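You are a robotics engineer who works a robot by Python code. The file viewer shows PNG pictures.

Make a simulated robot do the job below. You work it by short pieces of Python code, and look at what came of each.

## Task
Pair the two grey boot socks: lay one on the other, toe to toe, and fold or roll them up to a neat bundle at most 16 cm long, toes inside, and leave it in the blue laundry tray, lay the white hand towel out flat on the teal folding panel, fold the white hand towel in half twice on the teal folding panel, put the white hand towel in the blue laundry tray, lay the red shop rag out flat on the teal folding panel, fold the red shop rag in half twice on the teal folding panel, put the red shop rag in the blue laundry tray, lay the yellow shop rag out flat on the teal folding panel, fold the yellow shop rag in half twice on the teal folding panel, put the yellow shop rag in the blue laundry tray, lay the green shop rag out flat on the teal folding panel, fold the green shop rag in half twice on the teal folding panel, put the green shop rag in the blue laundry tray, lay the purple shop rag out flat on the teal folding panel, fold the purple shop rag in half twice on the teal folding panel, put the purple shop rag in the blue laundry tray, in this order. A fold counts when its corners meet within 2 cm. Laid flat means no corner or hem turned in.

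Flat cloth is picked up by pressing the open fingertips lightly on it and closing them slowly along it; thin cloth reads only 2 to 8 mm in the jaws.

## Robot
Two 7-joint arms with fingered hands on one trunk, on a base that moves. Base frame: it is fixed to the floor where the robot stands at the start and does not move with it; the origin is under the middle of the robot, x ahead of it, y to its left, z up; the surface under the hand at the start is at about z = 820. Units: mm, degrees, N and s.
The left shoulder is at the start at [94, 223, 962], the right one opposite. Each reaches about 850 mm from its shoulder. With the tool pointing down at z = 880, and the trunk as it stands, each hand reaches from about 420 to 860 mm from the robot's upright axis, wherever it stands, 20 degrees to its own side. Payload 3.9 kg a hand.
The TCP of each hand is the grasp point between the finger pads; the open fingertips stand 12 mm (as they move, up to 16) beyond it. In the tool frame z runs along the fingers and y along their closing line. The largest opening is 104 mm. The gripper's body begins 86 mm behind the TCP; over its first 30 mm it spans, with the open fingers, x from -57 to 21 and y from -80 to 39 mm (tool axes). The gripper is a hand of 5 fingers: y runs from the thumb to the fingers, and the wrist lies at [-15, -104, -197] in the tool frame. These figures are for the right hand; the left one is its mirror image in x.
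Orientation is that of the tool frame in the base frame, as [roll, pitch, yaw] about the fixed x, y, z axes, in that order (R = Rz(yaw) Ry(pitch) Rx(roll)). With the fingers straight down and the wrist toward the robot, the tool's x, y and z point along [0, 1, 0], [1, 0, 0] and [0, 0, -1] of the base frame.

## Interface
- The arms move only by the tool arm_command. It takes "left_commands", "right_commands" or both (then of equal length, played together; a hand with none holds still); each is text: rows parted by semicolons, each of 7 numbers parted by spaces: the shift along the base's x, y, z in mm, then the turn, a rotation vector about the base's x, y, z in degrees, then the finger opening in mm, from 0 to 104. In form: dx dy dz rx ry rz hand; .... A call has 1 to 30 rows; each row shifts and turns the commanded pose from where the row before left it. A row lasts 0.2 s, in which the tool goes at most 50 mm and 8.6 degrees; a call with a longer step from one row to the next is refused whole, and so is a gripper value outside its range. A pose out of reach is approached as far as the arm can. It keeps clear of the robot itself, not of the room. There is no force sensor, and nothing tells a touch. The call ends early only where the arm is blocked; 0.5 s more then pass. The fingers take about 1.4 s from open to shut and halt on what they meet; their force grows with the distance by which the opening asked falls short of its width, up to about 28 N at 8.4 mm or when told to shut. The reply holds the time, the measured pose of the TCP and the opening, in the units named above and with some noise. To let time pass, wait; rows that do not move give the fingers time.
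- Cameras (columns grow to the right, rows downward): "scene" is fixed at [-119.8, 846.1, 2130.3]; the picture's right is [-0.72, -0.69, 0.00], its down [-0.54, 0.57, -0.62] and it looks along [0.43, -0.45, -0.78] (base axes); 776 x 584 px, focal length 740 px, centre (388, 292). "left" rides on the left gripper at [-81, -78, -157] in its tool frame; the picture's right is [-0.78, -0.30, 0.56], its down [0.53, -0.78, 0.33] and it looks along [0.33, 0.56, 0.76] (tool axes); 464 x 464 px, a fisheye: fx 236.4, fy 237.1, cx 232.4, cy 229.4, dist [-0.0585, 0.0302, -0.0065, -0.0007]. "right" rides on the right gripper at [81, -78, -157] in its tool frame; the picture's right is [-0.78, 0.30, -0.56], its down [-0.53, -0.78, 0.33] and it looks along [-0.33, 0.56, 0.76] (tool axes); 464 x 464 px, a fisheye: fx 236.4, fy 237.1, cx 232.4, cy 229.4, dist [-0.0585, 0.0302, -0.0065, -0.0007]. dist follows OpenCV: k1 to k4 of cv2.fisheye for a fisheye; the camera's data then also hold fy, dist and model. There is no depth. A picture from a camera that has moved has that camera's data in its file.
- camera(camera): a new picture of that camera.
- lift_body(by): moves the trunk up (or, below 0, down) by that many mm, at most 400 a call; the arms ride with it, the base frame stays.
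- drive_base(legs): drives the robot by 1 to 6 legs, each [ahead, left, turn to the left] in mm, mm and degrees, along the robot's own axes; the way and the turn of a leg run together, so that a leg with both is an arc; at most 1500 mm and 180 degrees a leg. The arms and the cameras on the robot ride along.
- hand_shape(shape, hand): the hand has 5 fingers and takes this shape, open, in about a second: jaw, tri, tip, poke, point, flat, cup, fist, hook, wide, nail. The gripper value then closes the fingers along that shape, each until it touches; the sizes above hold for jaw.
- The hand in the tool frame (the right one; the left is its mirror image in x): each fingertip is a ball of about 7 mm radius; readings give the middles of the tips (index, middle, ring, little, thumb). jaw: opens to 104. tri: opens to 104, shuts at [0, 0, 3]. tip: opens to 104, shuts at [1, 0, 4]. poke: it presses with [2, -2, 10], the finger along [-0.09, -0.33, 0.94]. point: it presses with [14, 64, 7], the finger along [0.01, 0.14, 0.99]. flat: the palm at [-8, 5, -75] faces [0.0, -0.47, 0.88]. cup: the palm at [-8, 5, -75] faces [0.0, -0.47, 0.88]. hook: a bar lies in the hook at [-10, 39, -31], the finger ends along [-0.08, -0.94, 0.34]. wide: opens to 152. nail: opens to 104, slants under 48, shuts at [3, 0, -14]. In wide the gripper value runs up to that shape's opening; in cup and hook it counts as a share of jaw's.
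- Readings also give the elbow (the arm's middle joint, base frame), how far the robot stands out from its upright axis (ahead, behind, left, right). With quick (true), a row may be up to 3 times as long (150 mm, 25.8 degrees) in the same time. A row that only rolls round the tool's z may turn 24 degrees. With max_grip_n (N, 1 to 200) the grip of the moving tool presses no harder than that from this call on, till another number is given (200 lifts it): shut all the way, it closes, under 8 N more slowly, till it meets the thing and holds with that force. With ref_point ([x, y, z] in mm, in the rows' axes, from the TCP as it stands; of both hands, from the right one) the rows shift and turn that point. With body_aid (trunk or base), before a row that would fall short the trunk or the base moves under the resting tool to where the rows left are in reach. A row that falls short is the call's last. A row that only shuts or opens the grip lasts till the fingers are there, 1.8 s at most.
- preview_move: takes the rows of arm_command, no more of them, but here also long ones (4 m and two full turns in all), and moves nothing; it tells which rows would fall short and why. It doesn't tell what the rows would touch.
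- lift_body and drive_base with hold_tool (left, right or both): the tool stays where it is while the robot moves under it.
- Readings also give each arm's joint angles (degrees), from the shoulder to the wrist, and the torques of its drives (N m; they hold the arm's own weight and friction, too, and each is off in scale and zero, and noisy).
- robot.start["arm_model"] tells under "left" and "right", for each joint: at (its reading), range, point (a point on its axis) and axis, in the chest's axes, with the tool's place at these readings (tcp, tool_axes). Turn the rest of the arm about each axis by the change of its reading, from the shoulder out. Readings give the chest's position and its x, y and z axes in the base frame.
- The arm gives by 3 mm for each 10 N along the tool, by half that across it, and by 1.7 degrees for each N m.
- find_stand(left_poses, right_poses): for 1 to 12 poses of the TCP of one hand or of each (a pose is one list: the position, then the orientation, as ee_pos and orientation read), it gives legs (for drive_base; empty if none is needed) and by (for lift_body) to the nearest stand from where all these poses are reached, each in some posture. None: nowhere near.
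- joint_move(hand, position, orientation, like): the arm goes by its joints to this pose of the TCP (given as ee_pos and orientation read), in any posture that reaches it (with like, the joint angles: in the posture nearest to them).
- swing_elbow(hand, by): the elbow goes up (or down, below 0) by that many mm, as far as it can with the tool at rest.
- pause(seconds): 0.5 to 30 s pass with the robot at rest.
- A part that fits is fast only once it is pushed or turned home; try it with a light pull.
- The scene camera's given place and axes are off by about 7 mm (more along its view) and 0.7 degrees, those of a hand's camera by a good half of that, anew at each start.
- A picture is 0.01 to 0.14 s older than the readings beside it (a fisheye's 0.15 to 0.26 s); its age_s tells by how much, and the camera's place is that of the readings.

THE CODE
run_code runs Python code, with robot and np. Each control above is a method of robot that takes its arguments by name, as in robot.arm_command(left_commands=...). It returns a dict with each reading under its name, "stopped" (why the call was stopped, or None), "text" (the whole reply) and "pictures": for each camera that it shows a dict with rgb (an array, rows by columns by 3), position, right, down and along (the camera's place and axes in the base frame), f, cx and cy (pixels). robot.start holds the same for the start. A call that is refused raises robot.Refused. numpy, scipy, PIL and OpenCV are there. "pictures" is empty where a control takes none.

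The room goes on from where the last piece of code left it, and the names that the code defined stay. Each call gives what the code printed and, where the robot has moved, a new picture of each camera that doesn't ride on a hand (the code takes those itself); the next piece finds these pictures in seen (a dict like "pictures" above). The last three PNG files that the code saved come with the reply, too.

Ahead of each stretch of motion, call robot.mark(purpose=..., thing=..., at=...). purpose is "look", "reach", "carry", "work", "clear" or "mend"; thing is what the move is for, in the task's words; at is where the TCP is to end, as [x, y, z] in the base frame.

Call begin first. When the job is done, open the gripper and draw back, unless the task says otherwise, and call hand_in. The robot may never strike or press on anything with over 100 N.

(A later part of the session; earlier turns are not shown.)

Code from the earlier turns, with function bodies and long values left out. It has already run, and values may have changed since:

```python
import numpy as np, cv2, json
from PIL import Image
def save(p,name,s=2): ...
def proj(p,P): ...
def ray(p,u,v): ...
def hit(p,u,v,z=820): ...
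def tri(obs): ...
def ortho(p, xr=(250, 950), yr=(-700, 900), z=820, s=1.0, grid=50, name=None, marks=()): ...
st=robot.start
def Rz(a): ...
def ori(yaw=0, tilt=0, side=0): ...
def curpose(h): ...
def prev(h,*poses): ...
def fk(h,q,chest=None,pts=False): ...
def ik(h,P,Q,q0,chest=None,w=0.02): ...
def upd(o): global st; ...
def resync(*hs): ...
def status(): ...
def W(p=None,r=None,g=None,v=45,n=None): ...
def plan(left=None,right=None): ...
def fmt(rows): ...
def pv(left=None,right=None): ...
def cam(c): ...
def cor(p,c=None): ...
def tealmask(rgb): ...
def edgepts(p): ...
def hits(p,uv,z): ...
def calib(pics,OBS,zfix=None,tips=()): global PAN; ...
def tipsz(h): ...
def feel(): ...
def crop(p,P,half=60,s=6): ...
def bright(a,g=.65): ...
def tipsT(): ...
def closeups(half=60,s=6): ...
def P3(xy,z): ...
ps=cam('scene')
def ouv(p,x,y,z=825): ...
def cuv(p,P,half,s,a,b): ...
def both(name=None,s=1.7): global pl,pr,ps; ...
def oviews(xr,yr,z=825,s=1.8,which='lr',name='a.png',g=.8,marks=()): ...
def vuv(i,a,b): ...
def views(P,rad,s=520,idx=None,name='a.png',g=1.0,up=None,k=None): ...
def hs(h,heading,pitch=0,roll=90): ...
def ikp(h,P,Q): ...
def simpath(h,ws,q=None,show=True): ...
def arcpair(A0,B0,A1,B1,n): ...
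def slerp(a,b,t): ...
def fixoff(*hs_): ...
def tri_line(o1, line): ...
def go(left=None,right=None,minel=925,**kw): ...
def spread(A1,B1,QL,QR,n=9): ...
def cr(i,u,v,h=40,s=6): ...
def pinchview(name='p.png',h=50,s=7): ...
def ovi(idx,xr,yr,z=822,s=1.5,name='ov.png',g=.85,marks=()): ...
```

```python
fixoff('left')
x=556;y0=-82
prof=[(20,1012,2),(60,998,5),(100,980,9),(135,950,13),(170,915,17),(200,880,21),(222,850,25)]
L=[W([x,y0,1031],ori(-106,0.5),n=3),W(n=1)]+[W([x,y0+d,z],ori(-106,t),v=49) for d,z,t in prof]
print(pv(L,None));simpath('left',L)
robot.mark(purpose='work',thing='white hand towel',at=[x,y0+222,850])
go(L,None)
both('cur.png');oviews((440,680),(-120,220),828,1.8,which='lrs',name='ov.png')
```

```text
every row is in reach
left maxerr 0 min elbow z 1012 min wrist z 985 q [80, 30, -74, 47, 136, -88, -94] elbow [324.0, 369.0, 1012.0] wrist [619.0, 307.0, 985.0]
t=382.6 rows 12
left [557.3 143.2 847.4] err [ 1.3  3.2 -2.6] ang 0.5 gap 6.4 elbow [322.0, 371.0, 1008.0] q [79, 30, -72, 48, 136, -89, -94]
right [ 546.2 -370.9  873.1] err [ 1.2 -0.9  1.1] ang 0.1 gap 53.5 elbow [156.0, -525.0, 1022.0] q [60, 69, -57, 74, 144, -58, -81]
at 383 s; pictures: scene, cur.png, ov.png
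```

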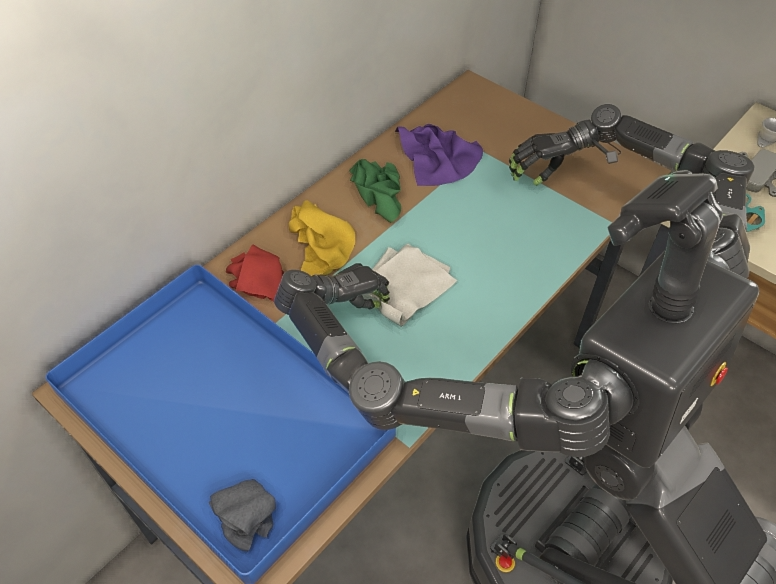

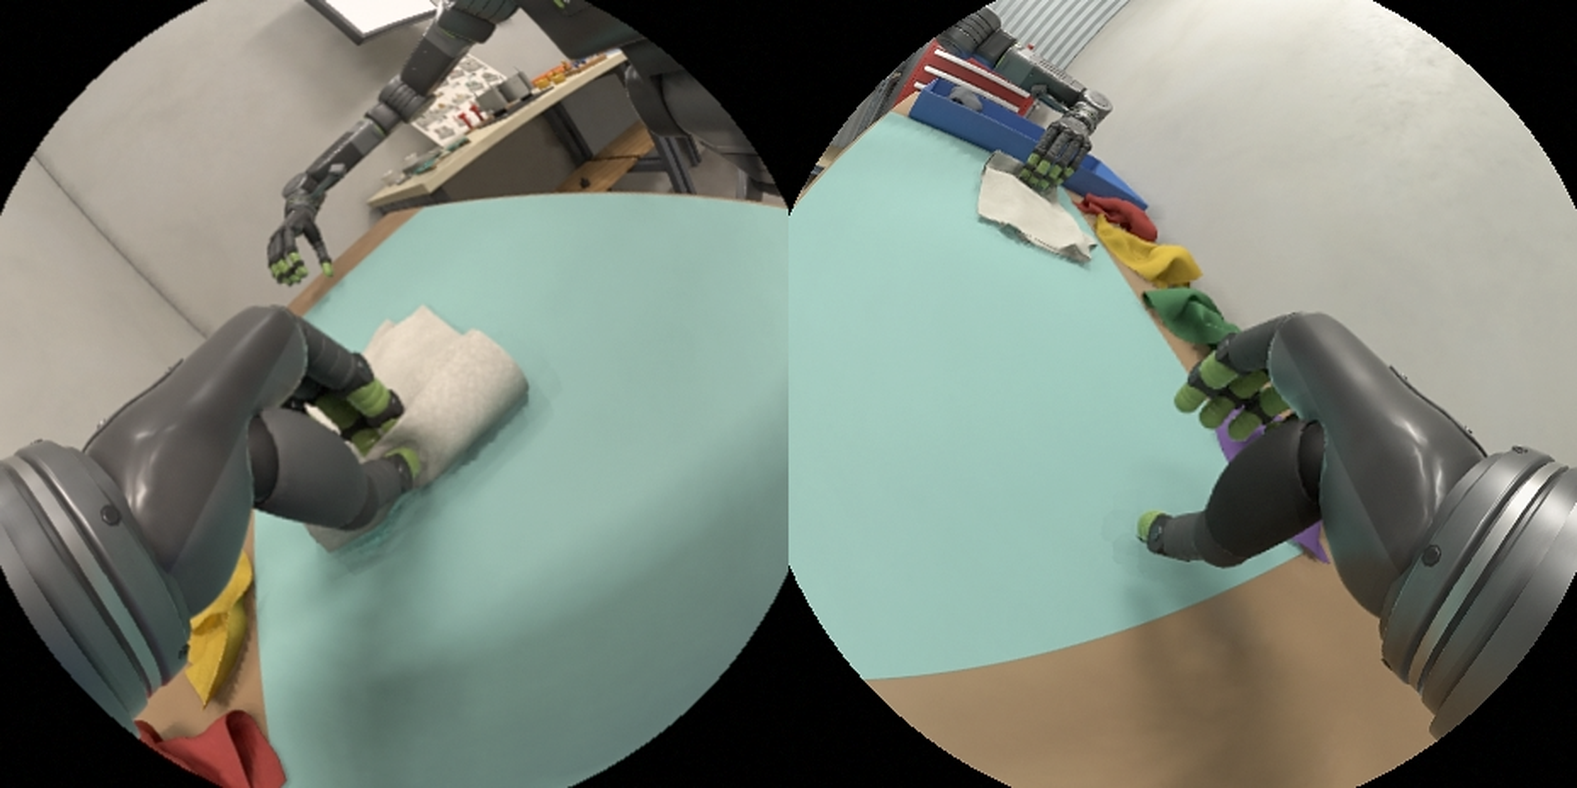

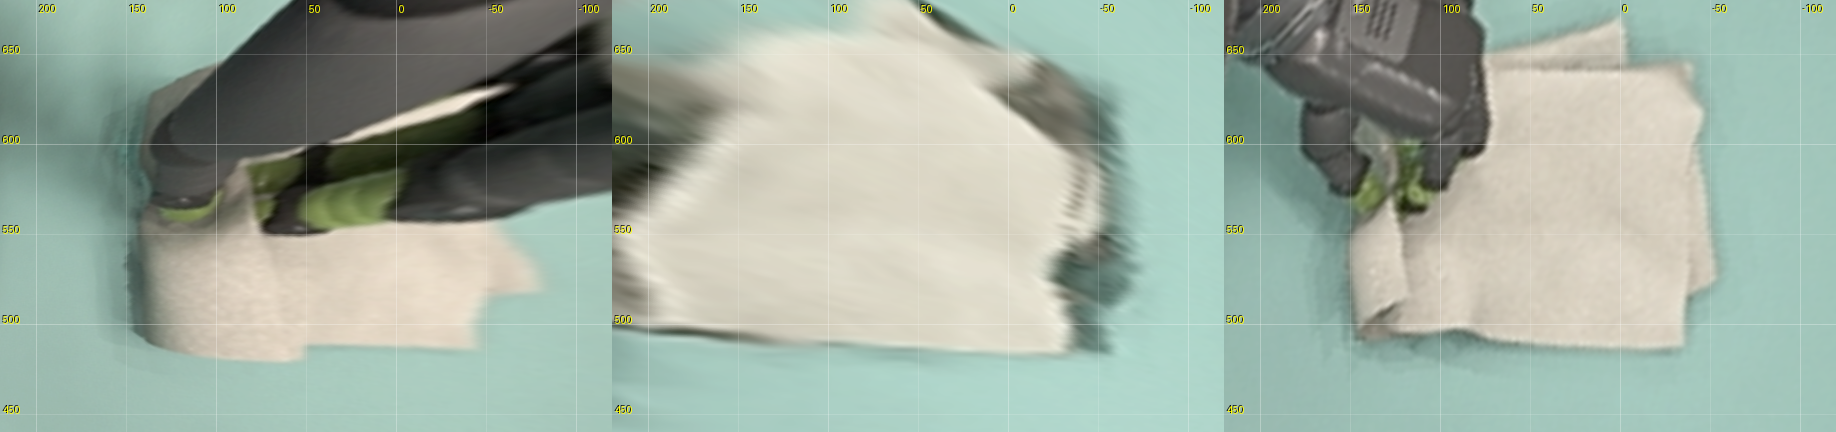

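```python
def trial(xl,xr,y=-60,z=835,g=58):
    L=[W([xl,y+150,960],ori(-90,0),g=g),W([xl,y,900]),W([xl,y,z])]
    R=[W([xr,y-200,960],ori(90,0),g=g),W([xr,y,900]),W([xr,y,z])]
    return L,R
for xl,xr in ((600,505),(505,600),(600,495),(495,600),(600,480),(480,600)):
    L,R=trial(xl,xr);print(xl,xr,pv(L,R)[:330])
L,R=trial(600,505);simpath('left',L);simpath('right',R)
L,R=trial(505,600);simpath('left',L);simpath('right',R)
```

```text
600 505 every row is in reach
505 600 every row is in reach
600 495 every row is in reach
495 600 every row is in reach
600 480 every row is in reach
480 600 every row is in reach
left maxerr 0 min elbow z 1032 min wrist z 1030 q [90, 3, -87, 43, 114, -65, -59] elbow [369.0, 221.0, 1051.0] wrist [615.0, 44.0, 1032.0]
right maxerr 0 min elbow z 1017 min wrist z 1021 q [81, 34, -77, 87, 101, -65, -43] elbow [318.0, -389.0, 1017.0] wrist [520.0, -164.0, 1032.0]
left maxerr 0 min elbow z 1028 min wrist z 1030 q [89, 17, -89, 79, 104, -55, -35] elbow [359.0, 301.0, 1050.0] wrist [520.0, 44.0, 1032.0]
right maxerr 0 min elbow z 1025 min wrist z 1021 q [84, 19, -75, 55, 106, -72, -61] elbow [352.0, -316.0, 1028.0] wrist [615.0, -165.0, 1032.0]
at 383 s; pictures: scene
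```

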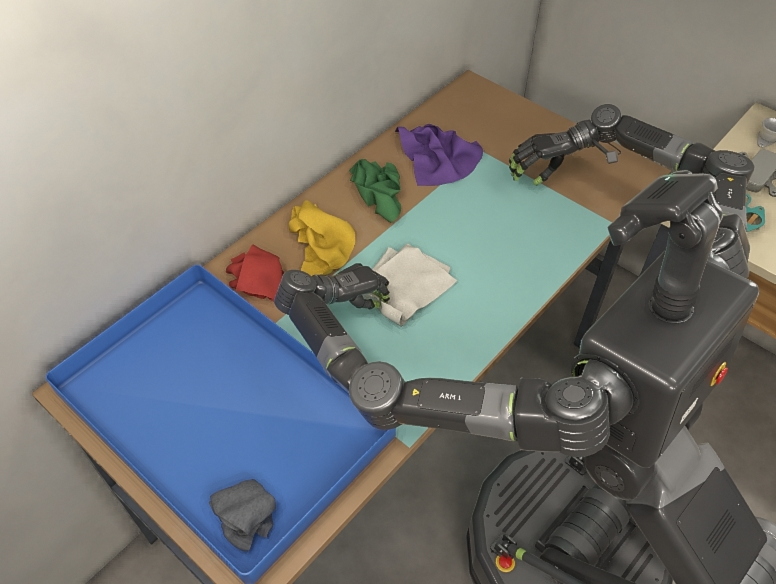

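```python
for d in (80,70,60,50):
    L,R=trial(540,540-d);print(d,pv(L,R)[:200])
fixoff()
robot.mark(purpose='mend',thing='white hand towel',at=[636,-24,885])
R=[W([590,-200,905],ori(35,12),g=40),W([632,-28,885],ori(15,0),g=30)]
print(pv(None,R));simpath('right',R)
go(None,R)
both('cur.png');oviews((440,700),(-120,220),828,1.8,which='lrs',name='ov.png')
views([640,-20,832],55,s=520,name='v.png',g=.8)
```

```text
80 every row is in reach
70 every row is in reach
60 every row is in reach
50 every row is in reach
every row is in reach
right maxerr 0 min elbow z 1029 min wrist z 1014 q [90, 19, -80, 78, 56, -69, 46] elbow [357.0, -313.0, 1055.0] wrist [535.0, -70.0, 1082.0]
t=384.8 rows 8
left [558.6 145.  848.3] err [1.3 1.8 0.9] ang 0.5 gap 6.4 elbow [322.0, 374.0, 1012.0] q [79, 31, -72, 48, 136, -88, -93]
right [630.7 -25.5 887.6] err [-1.3  2.5  2.6] ang 0.1 gap 31.8 elbow [357.0, -316.0, 1077.0] q [94, 20, -86, 79, 60, -66, 49]
at 385 s; pictures: scene, cur.png, ov.png, v.png
```

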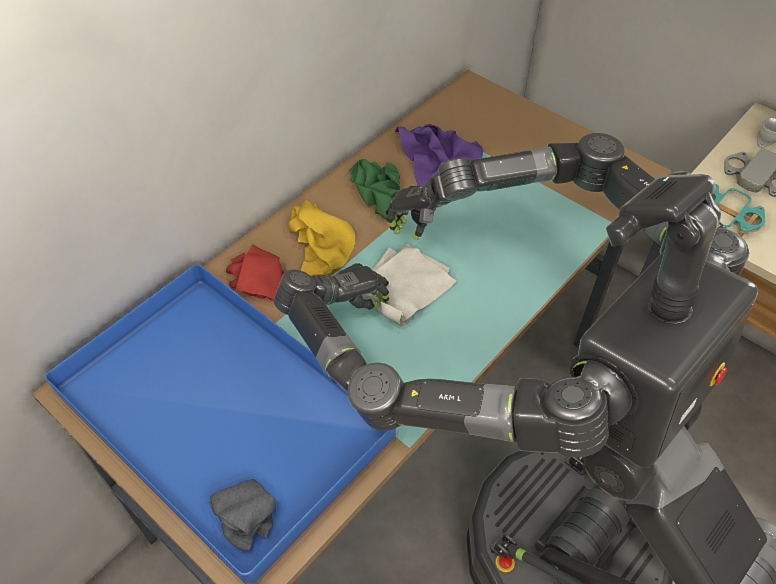

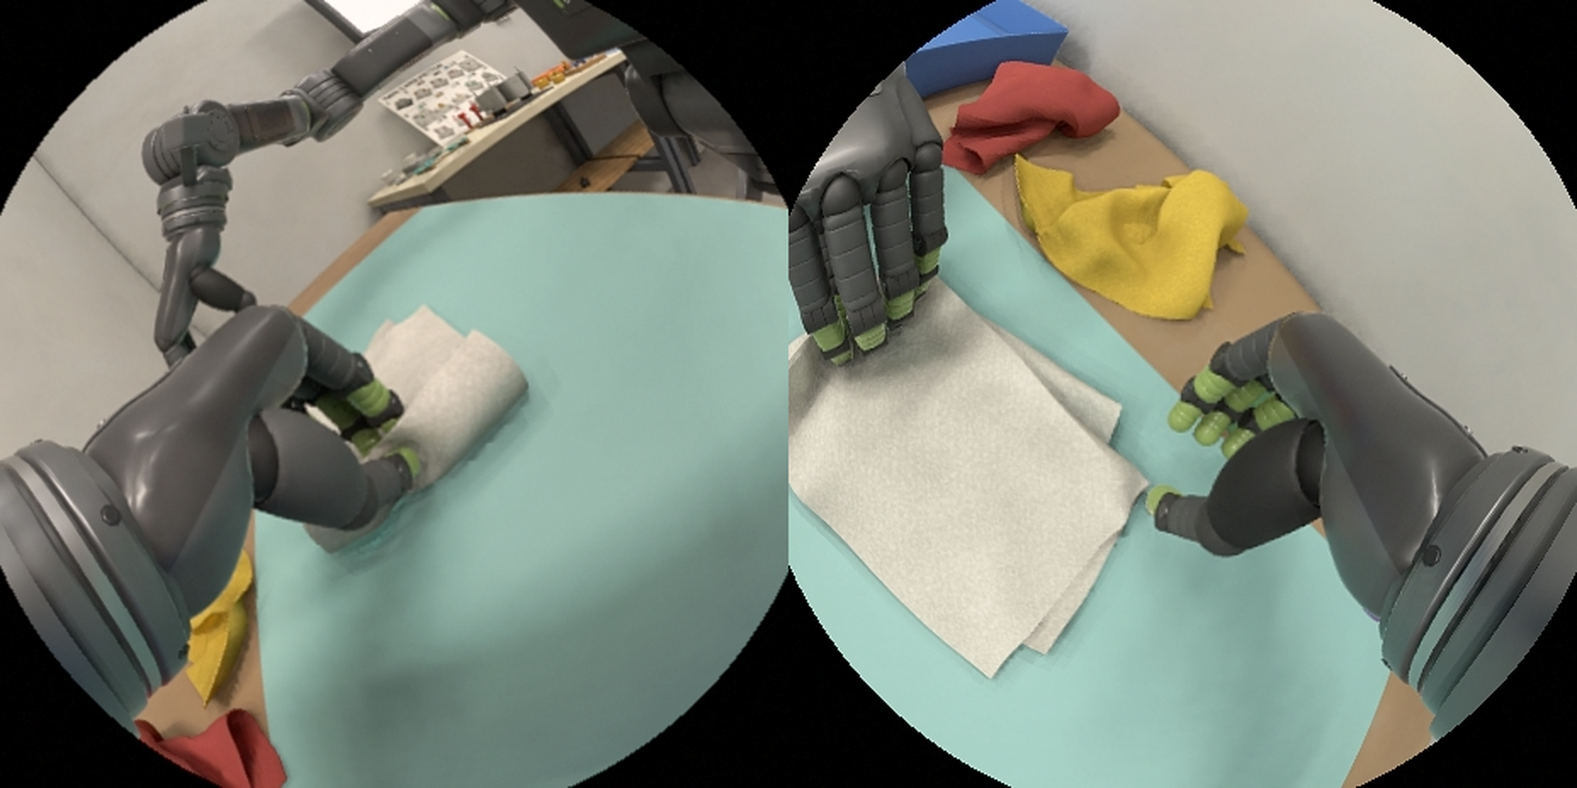

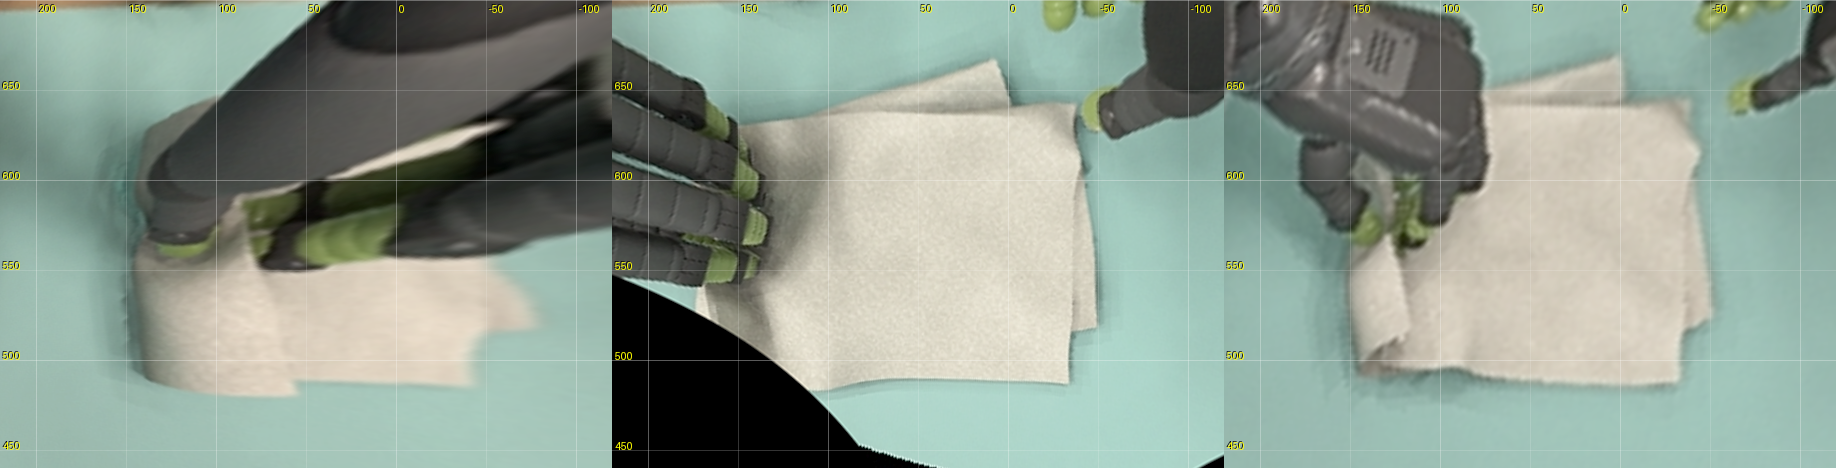

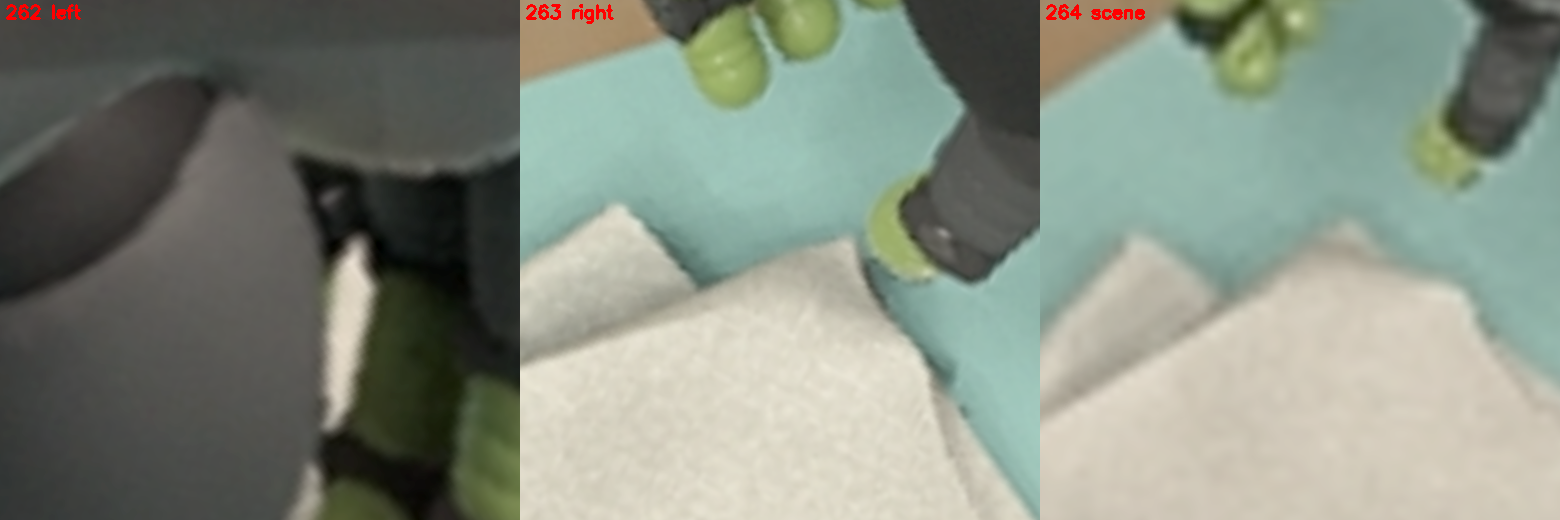

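```python
print(st['chest_position'] if 'chest_position' in st else [k for k in st if 'chest' in k],[ (k,st[k]) for k in st if 'stand' in k or 'base' in k or 'out' in k])
for off in (0,60,90,120):
  for y,yaw,tilt in ((55,35,35),(130,30,35),(190,25,35),(55,45,25)):
    R=[W([500,-y,950],ori(yaw,10)),W([310+off,-y,900],ori(yaw,tilt)),W([300+off,-y,820])]
    t=pv(None,R);print(off,y,yaw,tilt,t[:150]);simpath('right',R)
```

```text
['chest position', 'chest axes'] [("right joints allow a turn about the tool's z of", [90.0, -80.0]), ('stands out', [695.0, 409.0, 445.0, 383.0])]
0 55 35 35 right hand would fall short: row 7, 8, 9 (row 7: joint 4 at its end (1 is at the shoulder); short by 20.0 mm and 3.0 degrees; the last pose is in reac
right maxerr 76 min elbow z 891 min wrist z 883 q [14, 55, -68, 143, -43, -43, 73] elbow [78.0, -481.0, 891.0] wrist [155.0, -188.0, 883.0]
0 130 30 35 right hand would fall short: row 7, 8, 9 (row 7: joint 4 at its end (1 is at the shoulder); short by 34.0 mm and 4.0 degrees; the last pose is in reac
right maxerr 75 min elbow z 997 min wrist z 880 q [29, 76, -87, 143, -65, -45, 107] elbow [84.0, -534.0, 997.0] wrist [146.0, -262.0, 880.0]
0 190 25 35 right hand would fall short: row 8, 9, 10 (row 8: joint 4 at its end (1 is at the shoulder); short by 34.0 mm and 4.0 degrees; the last pose is in rea
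right maxerr 66 min elbow z 1061 min wrist z 889 q [42, 88, -102, 143, -74, -46, 122] elbow [60.0, -548.0, 1061.0] wrist [134.0, -310.0, 889.0]
0 55 45 25 right hand would fall short: row 8, 9 (row 8: joint 4 at its end (1 is at the shoulder); short by 33.0 mm and 3.0 degrees; the last pose is in reach w
right maxerr 57 min elbow z 916 min wrist z 928 q [26, 58, -59, 143, 10, -38, 42] elbow [115.0, -491.0, 916.0] wrist [217.0, -206.0, 928.0]
60 55 35 35 right hand would fall short: row 7, 8 (row 7: joint 4 at its end (1 is at the shoulder); short by 10.0 mm and 2.0 degrees; another posture of the arm 
right maxerr 35 min elbow z 923 min wrist z 921 q [40, 55, -78, 143, -22, -52, 72] elbow [158.0, -481.0, 923.0] wrist [206.0, -181.0, 921.0]
60 130 30 35 right hand would fall short: row 7, 8 (row 7: joint 4 at its end (1 is at the shoulder); short by 23.0 mm and 4.0 degrees; the last pose is in reach w
right maxerr 41 min elbow z 986 min wrist z 914 q [36, 72, -77, 143, -34, -42, 88] elbow [108.0, -527.0, 986.0] wrist [200.0, -247.0, 914.0]
60 190 25 35 right hand would fall short: row 8, 9 (row 8: joint 4 at its end (1 is at the shoulder); short by 23.0 mm and 4.0 degrees; the last pose is in reach w
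right maxerr 37 min elbow z 1047 min wrist z 916 q [53, 83, -96, 143, -45, -42, 106] elbow [85.0, -545.0, 1047.0] wrist [189.0, -292.0, 916.0]
60 55 45 25 right hand would fall short: row 8 (row 8: joint 4 at its end (1 is at the shoulder); short by 16.0 mm and 2.0 degrees; another posture of the arm rea
right maxerr 13 min elbow z 960 min wrist z 955 q [53, 58, -79, 142, 7, -46, 57] elbow [185.0, -489.0, 960.0] wrist [245.0, -192.0, 955.0]
90 55 35 35 right hand would fall short: row 8 (row 8: joint 4 at its end (1 is at the shoulder); short by 14.0 mm and 3.0 degrees; another posture of the arm rea
right maxerr 12 min elbow z 942 min wrist z 922 q [50, 55, -84, 139, -19, -50, 76] elbow [185.0, -479.0, 942.0] wrist [236.0, -181.0, 922.0]
90 130 30 35 right hand would fall short: row 7, 8 (row 7: joint 4 at its end (1 is at the shoulder); short by 3.0 mm and 1.0 degrees; another posture of the arm r
right maxerr 21 min elbow z 987 min wrist z 922 q [45, 70, -80, 141, -26, -43, 85] elbow [129.0, -522.0, 987.0] wrist [225.0, -242.0, 922.0]
90 190 25 35 right hand would fall short: row 8, 9 (row 8: joint 4 at its end (1 is at the shoulder); short by 3.0 mm and 1.0 degrees; another posture of the arm r
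right maxerr 19 min elbow z 1038 min wrist z 922 q [53, 80, -90, 141, -36, -41, 100] elbow [98.0, -541.0, 1038.0] wrist [216.0, -288.0, 922.0]
90 55 45 25 every row is in reach
right maxerr 0 min elbow z 970 min wrist z 955 q [58, 57, -81, 137, 12, -42, 56] elbow [200.0, -485.0, 970.0] wrist [275.0, -192.0, 955.0]
120 55 35 35 every row is in reach
right maxerr 0 min elbow z 947 min wrist z 922 q [53, 54, -82, 135, -15, -47, 76] elbow [196.0, -475.0, 947.0] wrist [266.0, -181.0, 922.0]
120 130 30 35 every row is in reach
right maxerr 0 min elbow z 987 min wrist z 922 q [50, 67, -81, 137, -21, -41, 85] elbow [145.0, -517.0, 987.0] wrist [255.0, -242.0, 922.0]
120 190 25 35 every row is in reach
right maxerr 0 min elbow z 1029 min wrist z 922 q [54, 77, -87, 137, -30, -38, 97] elbow [112.0, -537.0, 1029.0] wrist [246.0, -288.0, 922.0]
120 55 45 25 every row is in reach
right maxerr 0 min elbow z 970 min wrist z 955 q [60, 55, -79, 132, 17, -39, 52] elbow [210.0, -479.0, 970.0] wrist [305.0, -192.0, 955.0]
at 385 s; pictures: scene
```

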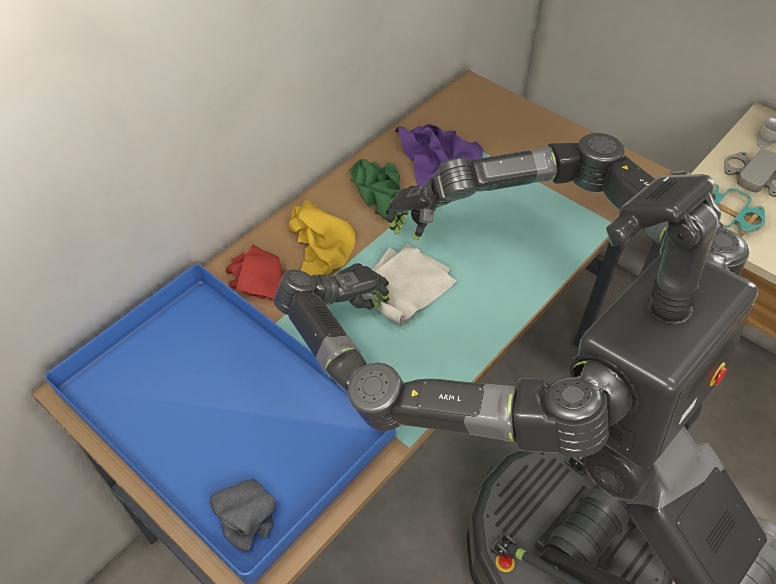

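```python
for x in (740,780,820,860):
  for y,yaw,tilt in ((55,35,0),(130,20,0),(130,20,20),(130,0,35)):
    R=[W([650,-y,900],ori(yaw,tilt)),W([x,-y,845])]
    t=pv(None,R);print(x,y,yaw,tilt,t[:110])
print(st['chest position'],st['chest axes'])
```

```text
740 55 35 0 every row is in reach
740 130 20 0 every row is in reach
740 130 20 20 every row is in reach
740 130 0 35 every row is in reach
780 55 35 0 right hand would fall short: row 7 (row 7: the arm is stretched; short by 37.0 mm and 0.0 degrees; the last po
780 130 20 0 right hand would fall short: row 7 (row 7: the arm is stretched; short by 13.0 mm and 0.0 degrees; the last po
780 130 20 20 every row is in reach
780 130 0 35 every row is in reach
820 55 35 0 right hand would fall short: row 6, 7 (row 6: the arm is stretched; short by 30.0 mm and 0.0 degrees; no clear
820 130 20 0 right hand would fall short: row 6, 7 (row 6: the arm is stretched; short by 7.0 mm and 0.0 degrees; the last 
820 130 20 20 every row is in reach
820 130 0 35 every row is in reach
860 55 35 0 right hand would fall short: row 6, 7, 8 (row 6: the arm is stretched; short by 28.0 mm and 0.0 degrees; no cl
860 130 20 0 right hand would fall short: row 6, 7, 8 (row 6: the arm is stretched; short by 6.0 mm and 0.0 degrees; no cle
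860 130 20 20 right hand would fall short: row 8 (row 8: the arm is stretched; short by 41.0 mm and 0.0 degrees; the last po
860 130 0 35 right hand would fall short: row 10 (row 10: the arm is stretched; short by 7.0 mm and 0.0 degrees; the last p
[7.5, 1.3, 1093.6] [[0.9928, -0.0003, -0.12], [0.0001, 1.0, -0.0012], [0.12, 0.0012, 0.9928]]
at 385 s; pictures: scene
```

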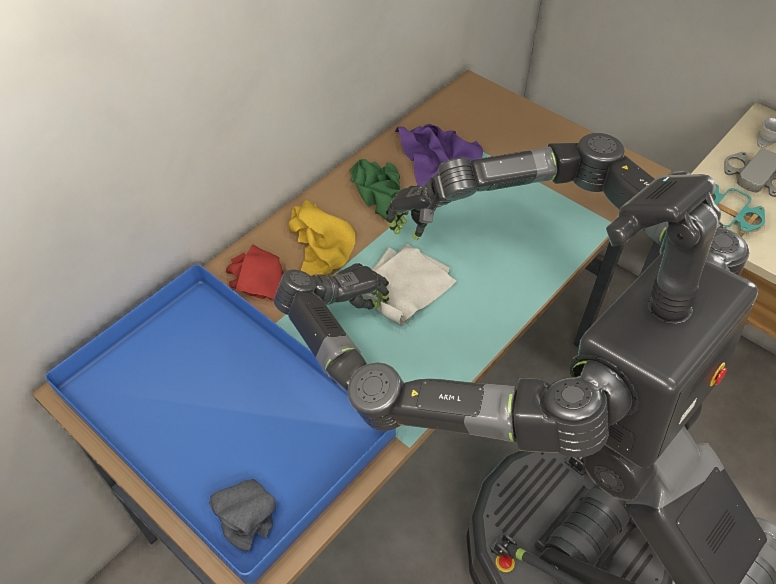

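```python
fixoff()
robot.mark(purpose='mend',thing='white hand towel',at=[560,215,940])
L=[W([558,143,848],g=40,n=3),W(n=1),W([560,165,895],ori(-95,20),g=44,v=25),W([570,235,945],ori(-50,10),g=54)]
R=[W([632,-28,895]),None,W([640,-10,905],ori(12,0),g=45),W([645,5,900],ori(5,0.4),g=60)]
print(pv(L,R));simpath('left',L)
go(L,R)
o=upd(robot.drive_base(legs=[[-120,0,0]]));print(o['stopped']);print(o['text'][:1500])
resync('left','right');status()
both('cur.png');oviews((270,700),(-150,220),826,1.5,which='lrs',name='ov.png')
```

```text
every row is in reach
left maxerr 0 min elbow z 1008 min wrist z 983 q [95, 59, -82, 92, 105, -52, -22] elbow [230.0, 495.0, 1086.0] wrist [493.0, 350.0, 1121.0]
t=389.0 rows 13
left [567.5 228.8 946.8] err [-2.5 -6.2  1.8] ang 0.5 gap 53.2 elbow [224.0, 496.0, 1094.0] q [98, 60, -86, 93, 106, -50, -21]
right [647.    5.9 897.1] err [ 2.   0.9 -2.9] ang 0.5 gap 58.1 elbow [368.0, -268.0, 1083.0] q [95, 12, -87, 71, 56, -72, 59]
None
clock: 390.9
left_ee_pos: [452.6, 229.0, 947.4]
left_orientation: [169.7, 0.4, 40.0]
left_finger_gap: 53.2
left_shape: jaw
left_fingertips: [[-6.8, 34.0, 4.4], [10.8, 33.8, 4.0], [26.8, 35.4, -0.5], [43.2, 36.5, -12.5], [0.1, -34.9, 2.6]]
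left_joint angles: [97.9, 59.4, -85.6, 93.1, 106.6, -50.3, -21.1]
left_joint torques: [13.86, 0.64, 7.68, 0.55, 0.13, 1.08, 0.05]
left_elbow: [112.0, 495.6, 1097.0]
right_ee_pos: [530.2, 6.2, 896.1]
right_orientation: [179.5, 0.4, 95.2]
right_finger_gap: 58.1
right_shape: jaw
right_fingertips: [[6.0, 36.7, 3.6], [-10.7, 37.5, 2.9], [-27.2, 36.8, -0.3], [-43.3, 39.0, -11.2], [-1.3, -36.9, 3.0]]
right_joint angles: [95.3, 11.5, -86.6, 71.0, 55.9, -71.4, 58.8]
right_joint torques: [16.55, 0.97, 7.5, 0.47, -0.69, 0.21, 0.01]
right_elbow: [250.5, -267.8, 1083.0]
trunk travel left (down, up): [-210.0, 181.0]
robot x, y, heading: [-116.3, 2.9, 0.3]
stands out: [717.0, 410.0, 564.0, 335.0]
chest position: [-110.3, 0.5, 1093.6]
chest axes: [[0.9927, -0.0002, -0.1207], [0.0, 1.0, -0.0015], [0.1207, 0.0015, 0.9927]]
left [452.6 229.  947.4] err [0. 0. 0.] ang 0.0 gap 53.2 elbow [112.0, 496.0, 1097.0] q [98, 59, -86, 93, 107, -50, -21]
right [530.2   6.2 896.1] err [0. 0. 0.] ang 0.0 gap 58.1 elbow [250.0, -268.0, 1083.0] q [95, 12, -87, 71, 56, -71, 59]
at 391 s; pictures: scene, cur.png, ov.png
```

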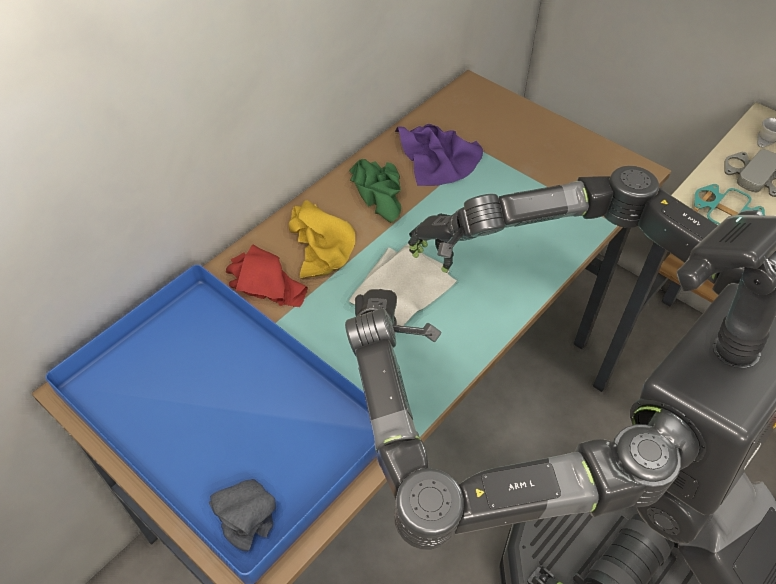

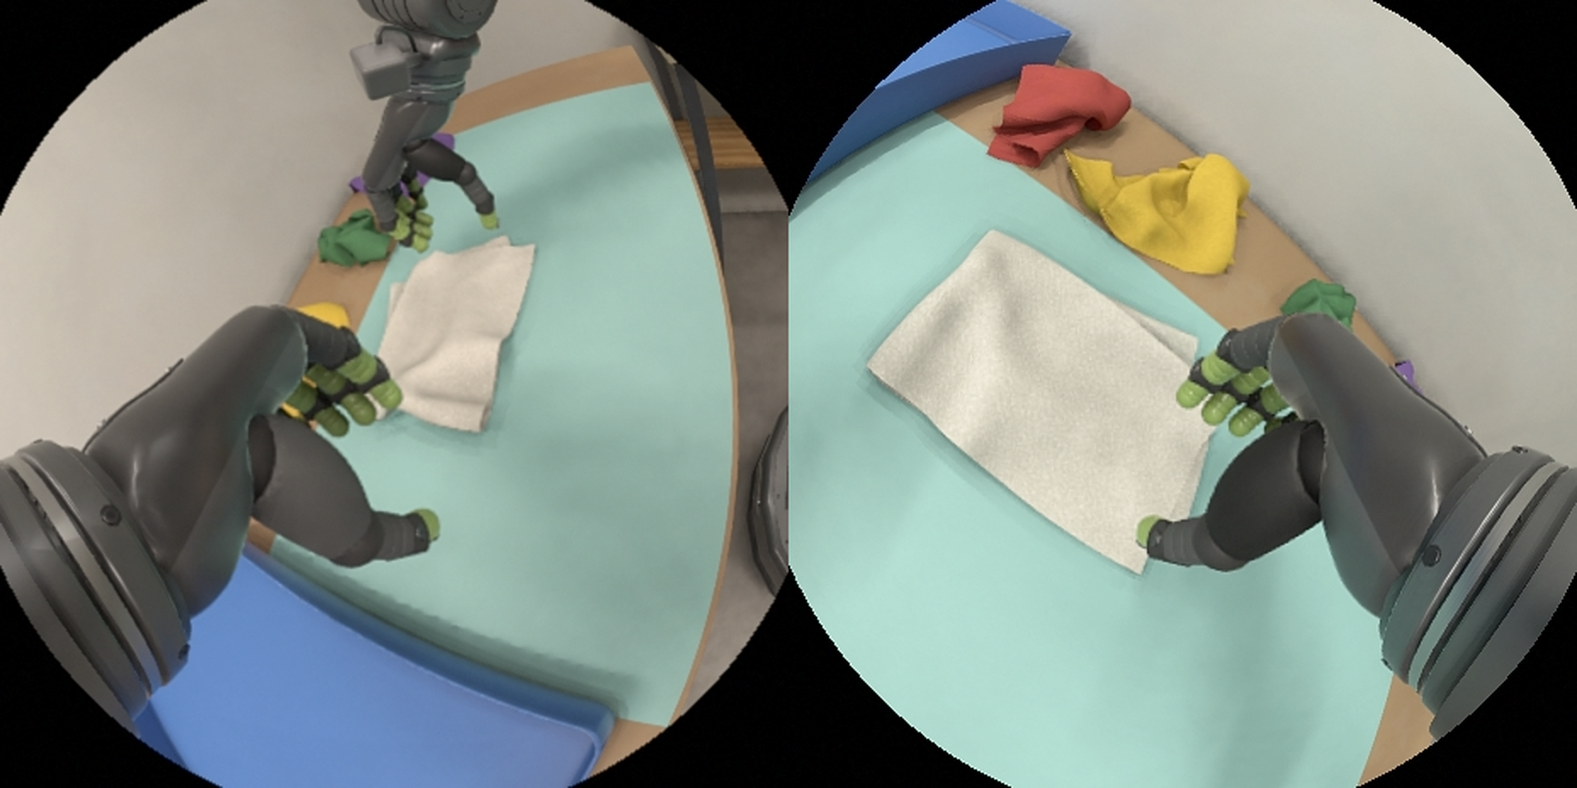

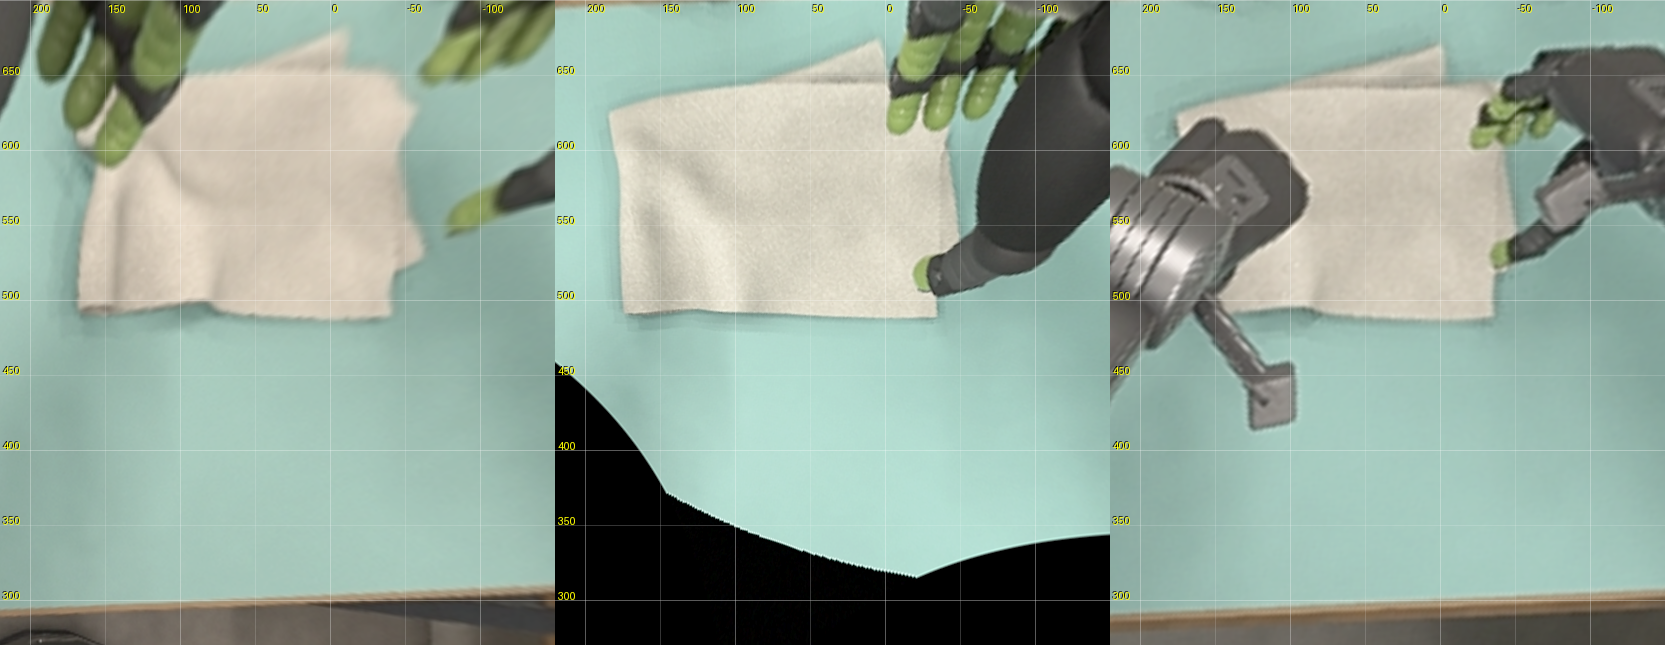

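```python
def edge(y): return 297-0.047*y
def tw(y,u,z,Q,g,**k):
    # waypoint from the thumb tip's centre: u mm in front of the table edge
    P=np.array([edge(y)-u,y,z]);return W(P-Q.apply([0,-(g/2+7),3.3]),Q,g,**k)
fixoff()
robot.mark(purpose='mend',thing='white hand towel',at=[338,-50,836])
Qs=ori(22,28)
R=[W([548,40,865],ori(3,-0.5),g=60),W([548,40,846],v=20),W([548,40,835.5],v=11),W(n=1),W([337,-50,835.5],v=24),W(n=1),W([337,-52,858],v=24),tw(-108,48,850,Qs,70)]
print(pv(None,R));simpath('right',R)
go(None,R)
both('cur.png');oviews((230,480),(-200,130),822,1.8,which='lrs',name='ov.png')
```

```text
right hand would fall short: row 22 (row 22: joint 4 at its end (1 is at the shoulder); short by 15.0 mm and 7.0 degrees; the last pose is in reach with the trunk moved by 50.0 mm; with body_aid the robot looks for a place from which the rows are in reach)
right maxerr 16 min elbow z 1027 min wrist z 994 q [80, 55, -98, 143, 3, -67, 85] elbow [121.0, -479.0, 1027.0] wrist [139.0, -178.0, 994.0]
Traceback (most recent call last):
  File "code132", line 10, in <module>
    go(None,R)
    ~~^^^^^^^^
  File "code66", line 16, in go
    return _go(left,right,**kw)
  File "code5", line 55, in go
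    if 'every row is in reach' not in t or 'short' in t: raise RuntimeError('preview: '+t)
                                                         ^^^^^^^^^^^^^^^^^^^^^^^^^^^^^^^^^
RuntimeError: preview: right hand would fall short: row 22 (row 22: joint 4 at its end (1 is at the shoulder); short by 15.0 mm and 7.0 degrees; the last pose is in reach with the trunk moved by 50.0 mm; with body_aid the robot looks for a place from which the rows are in reach)
at 391 s; pictures: scene
```

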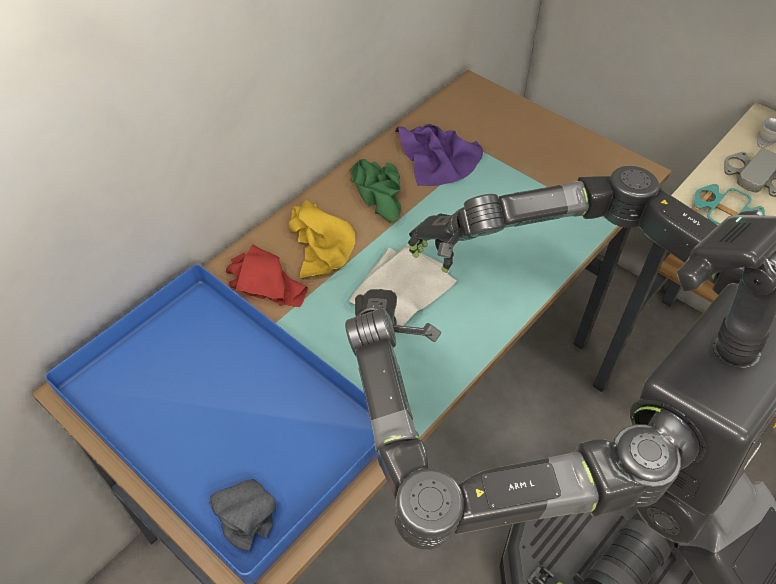

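```python
status()
both('b.png')
```

```text
left [452.6 229.  947.4] err [0. 0. 0.] ang 0.0 gap 53.2 elbow [112.0, 496.0, 1097.0] q [98, 59, -86, 93, 107, -50, -21]
right [530.2   6.2 896.1] err [0. 0. 0.] ang 0.0 gap 58.1 elbow [250.0, -268.0, 1083.0] q [95, 12, -87, 71, 56, -71, 59]
at 391 s; pictures: b.png
```

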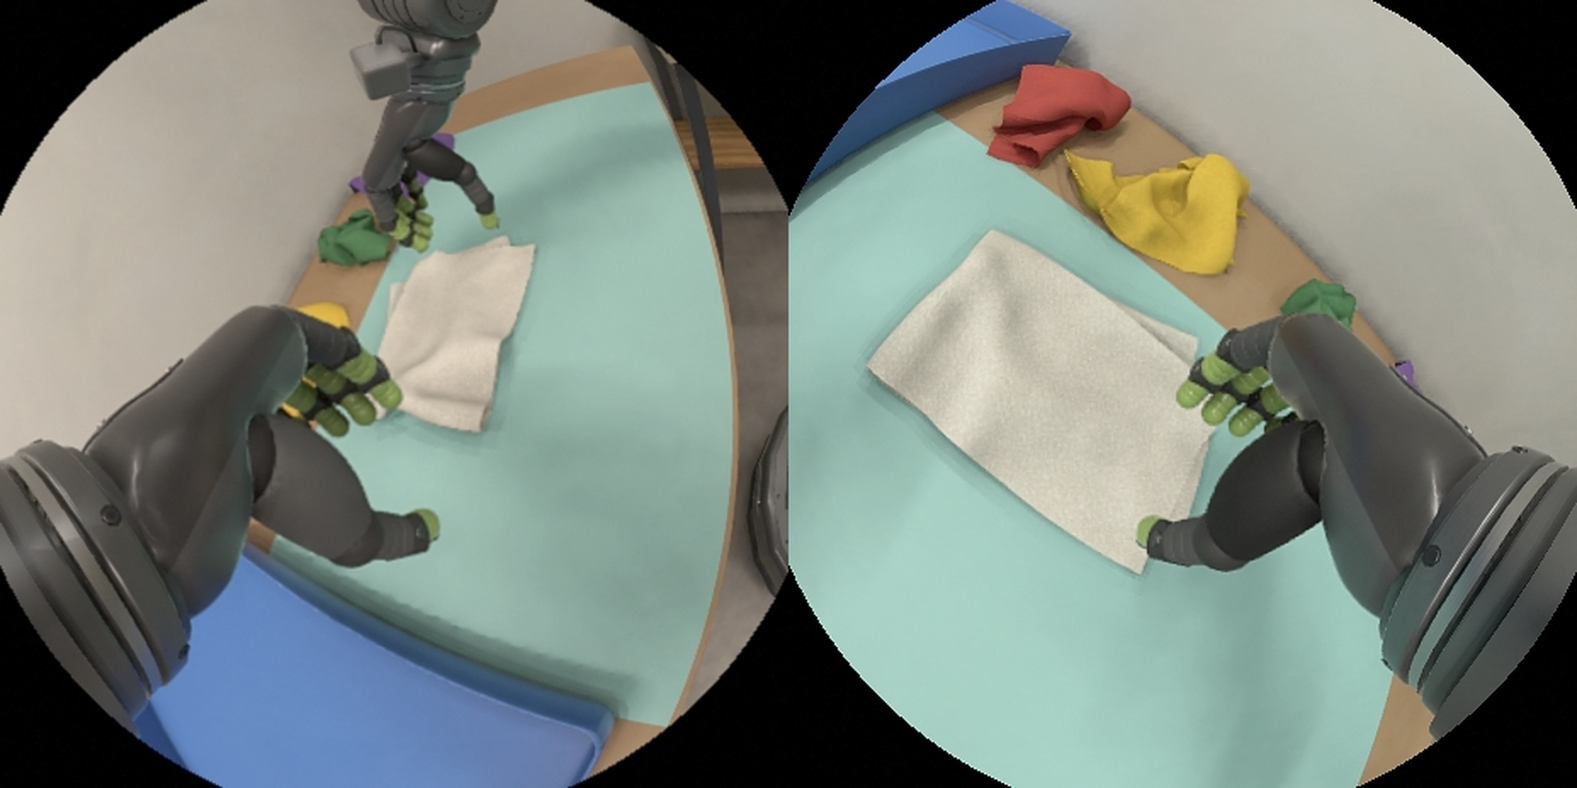

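```python
Image.fromarray(ps['rgb']).resize((1552,1168),Image.LANCZOS).save('s.png')
oviews((280,740),(-250,300),z=828,s=1.5,which='lr',name='ov.png')
```

```text
at 391 s; pictures: s.png, ov.png
```

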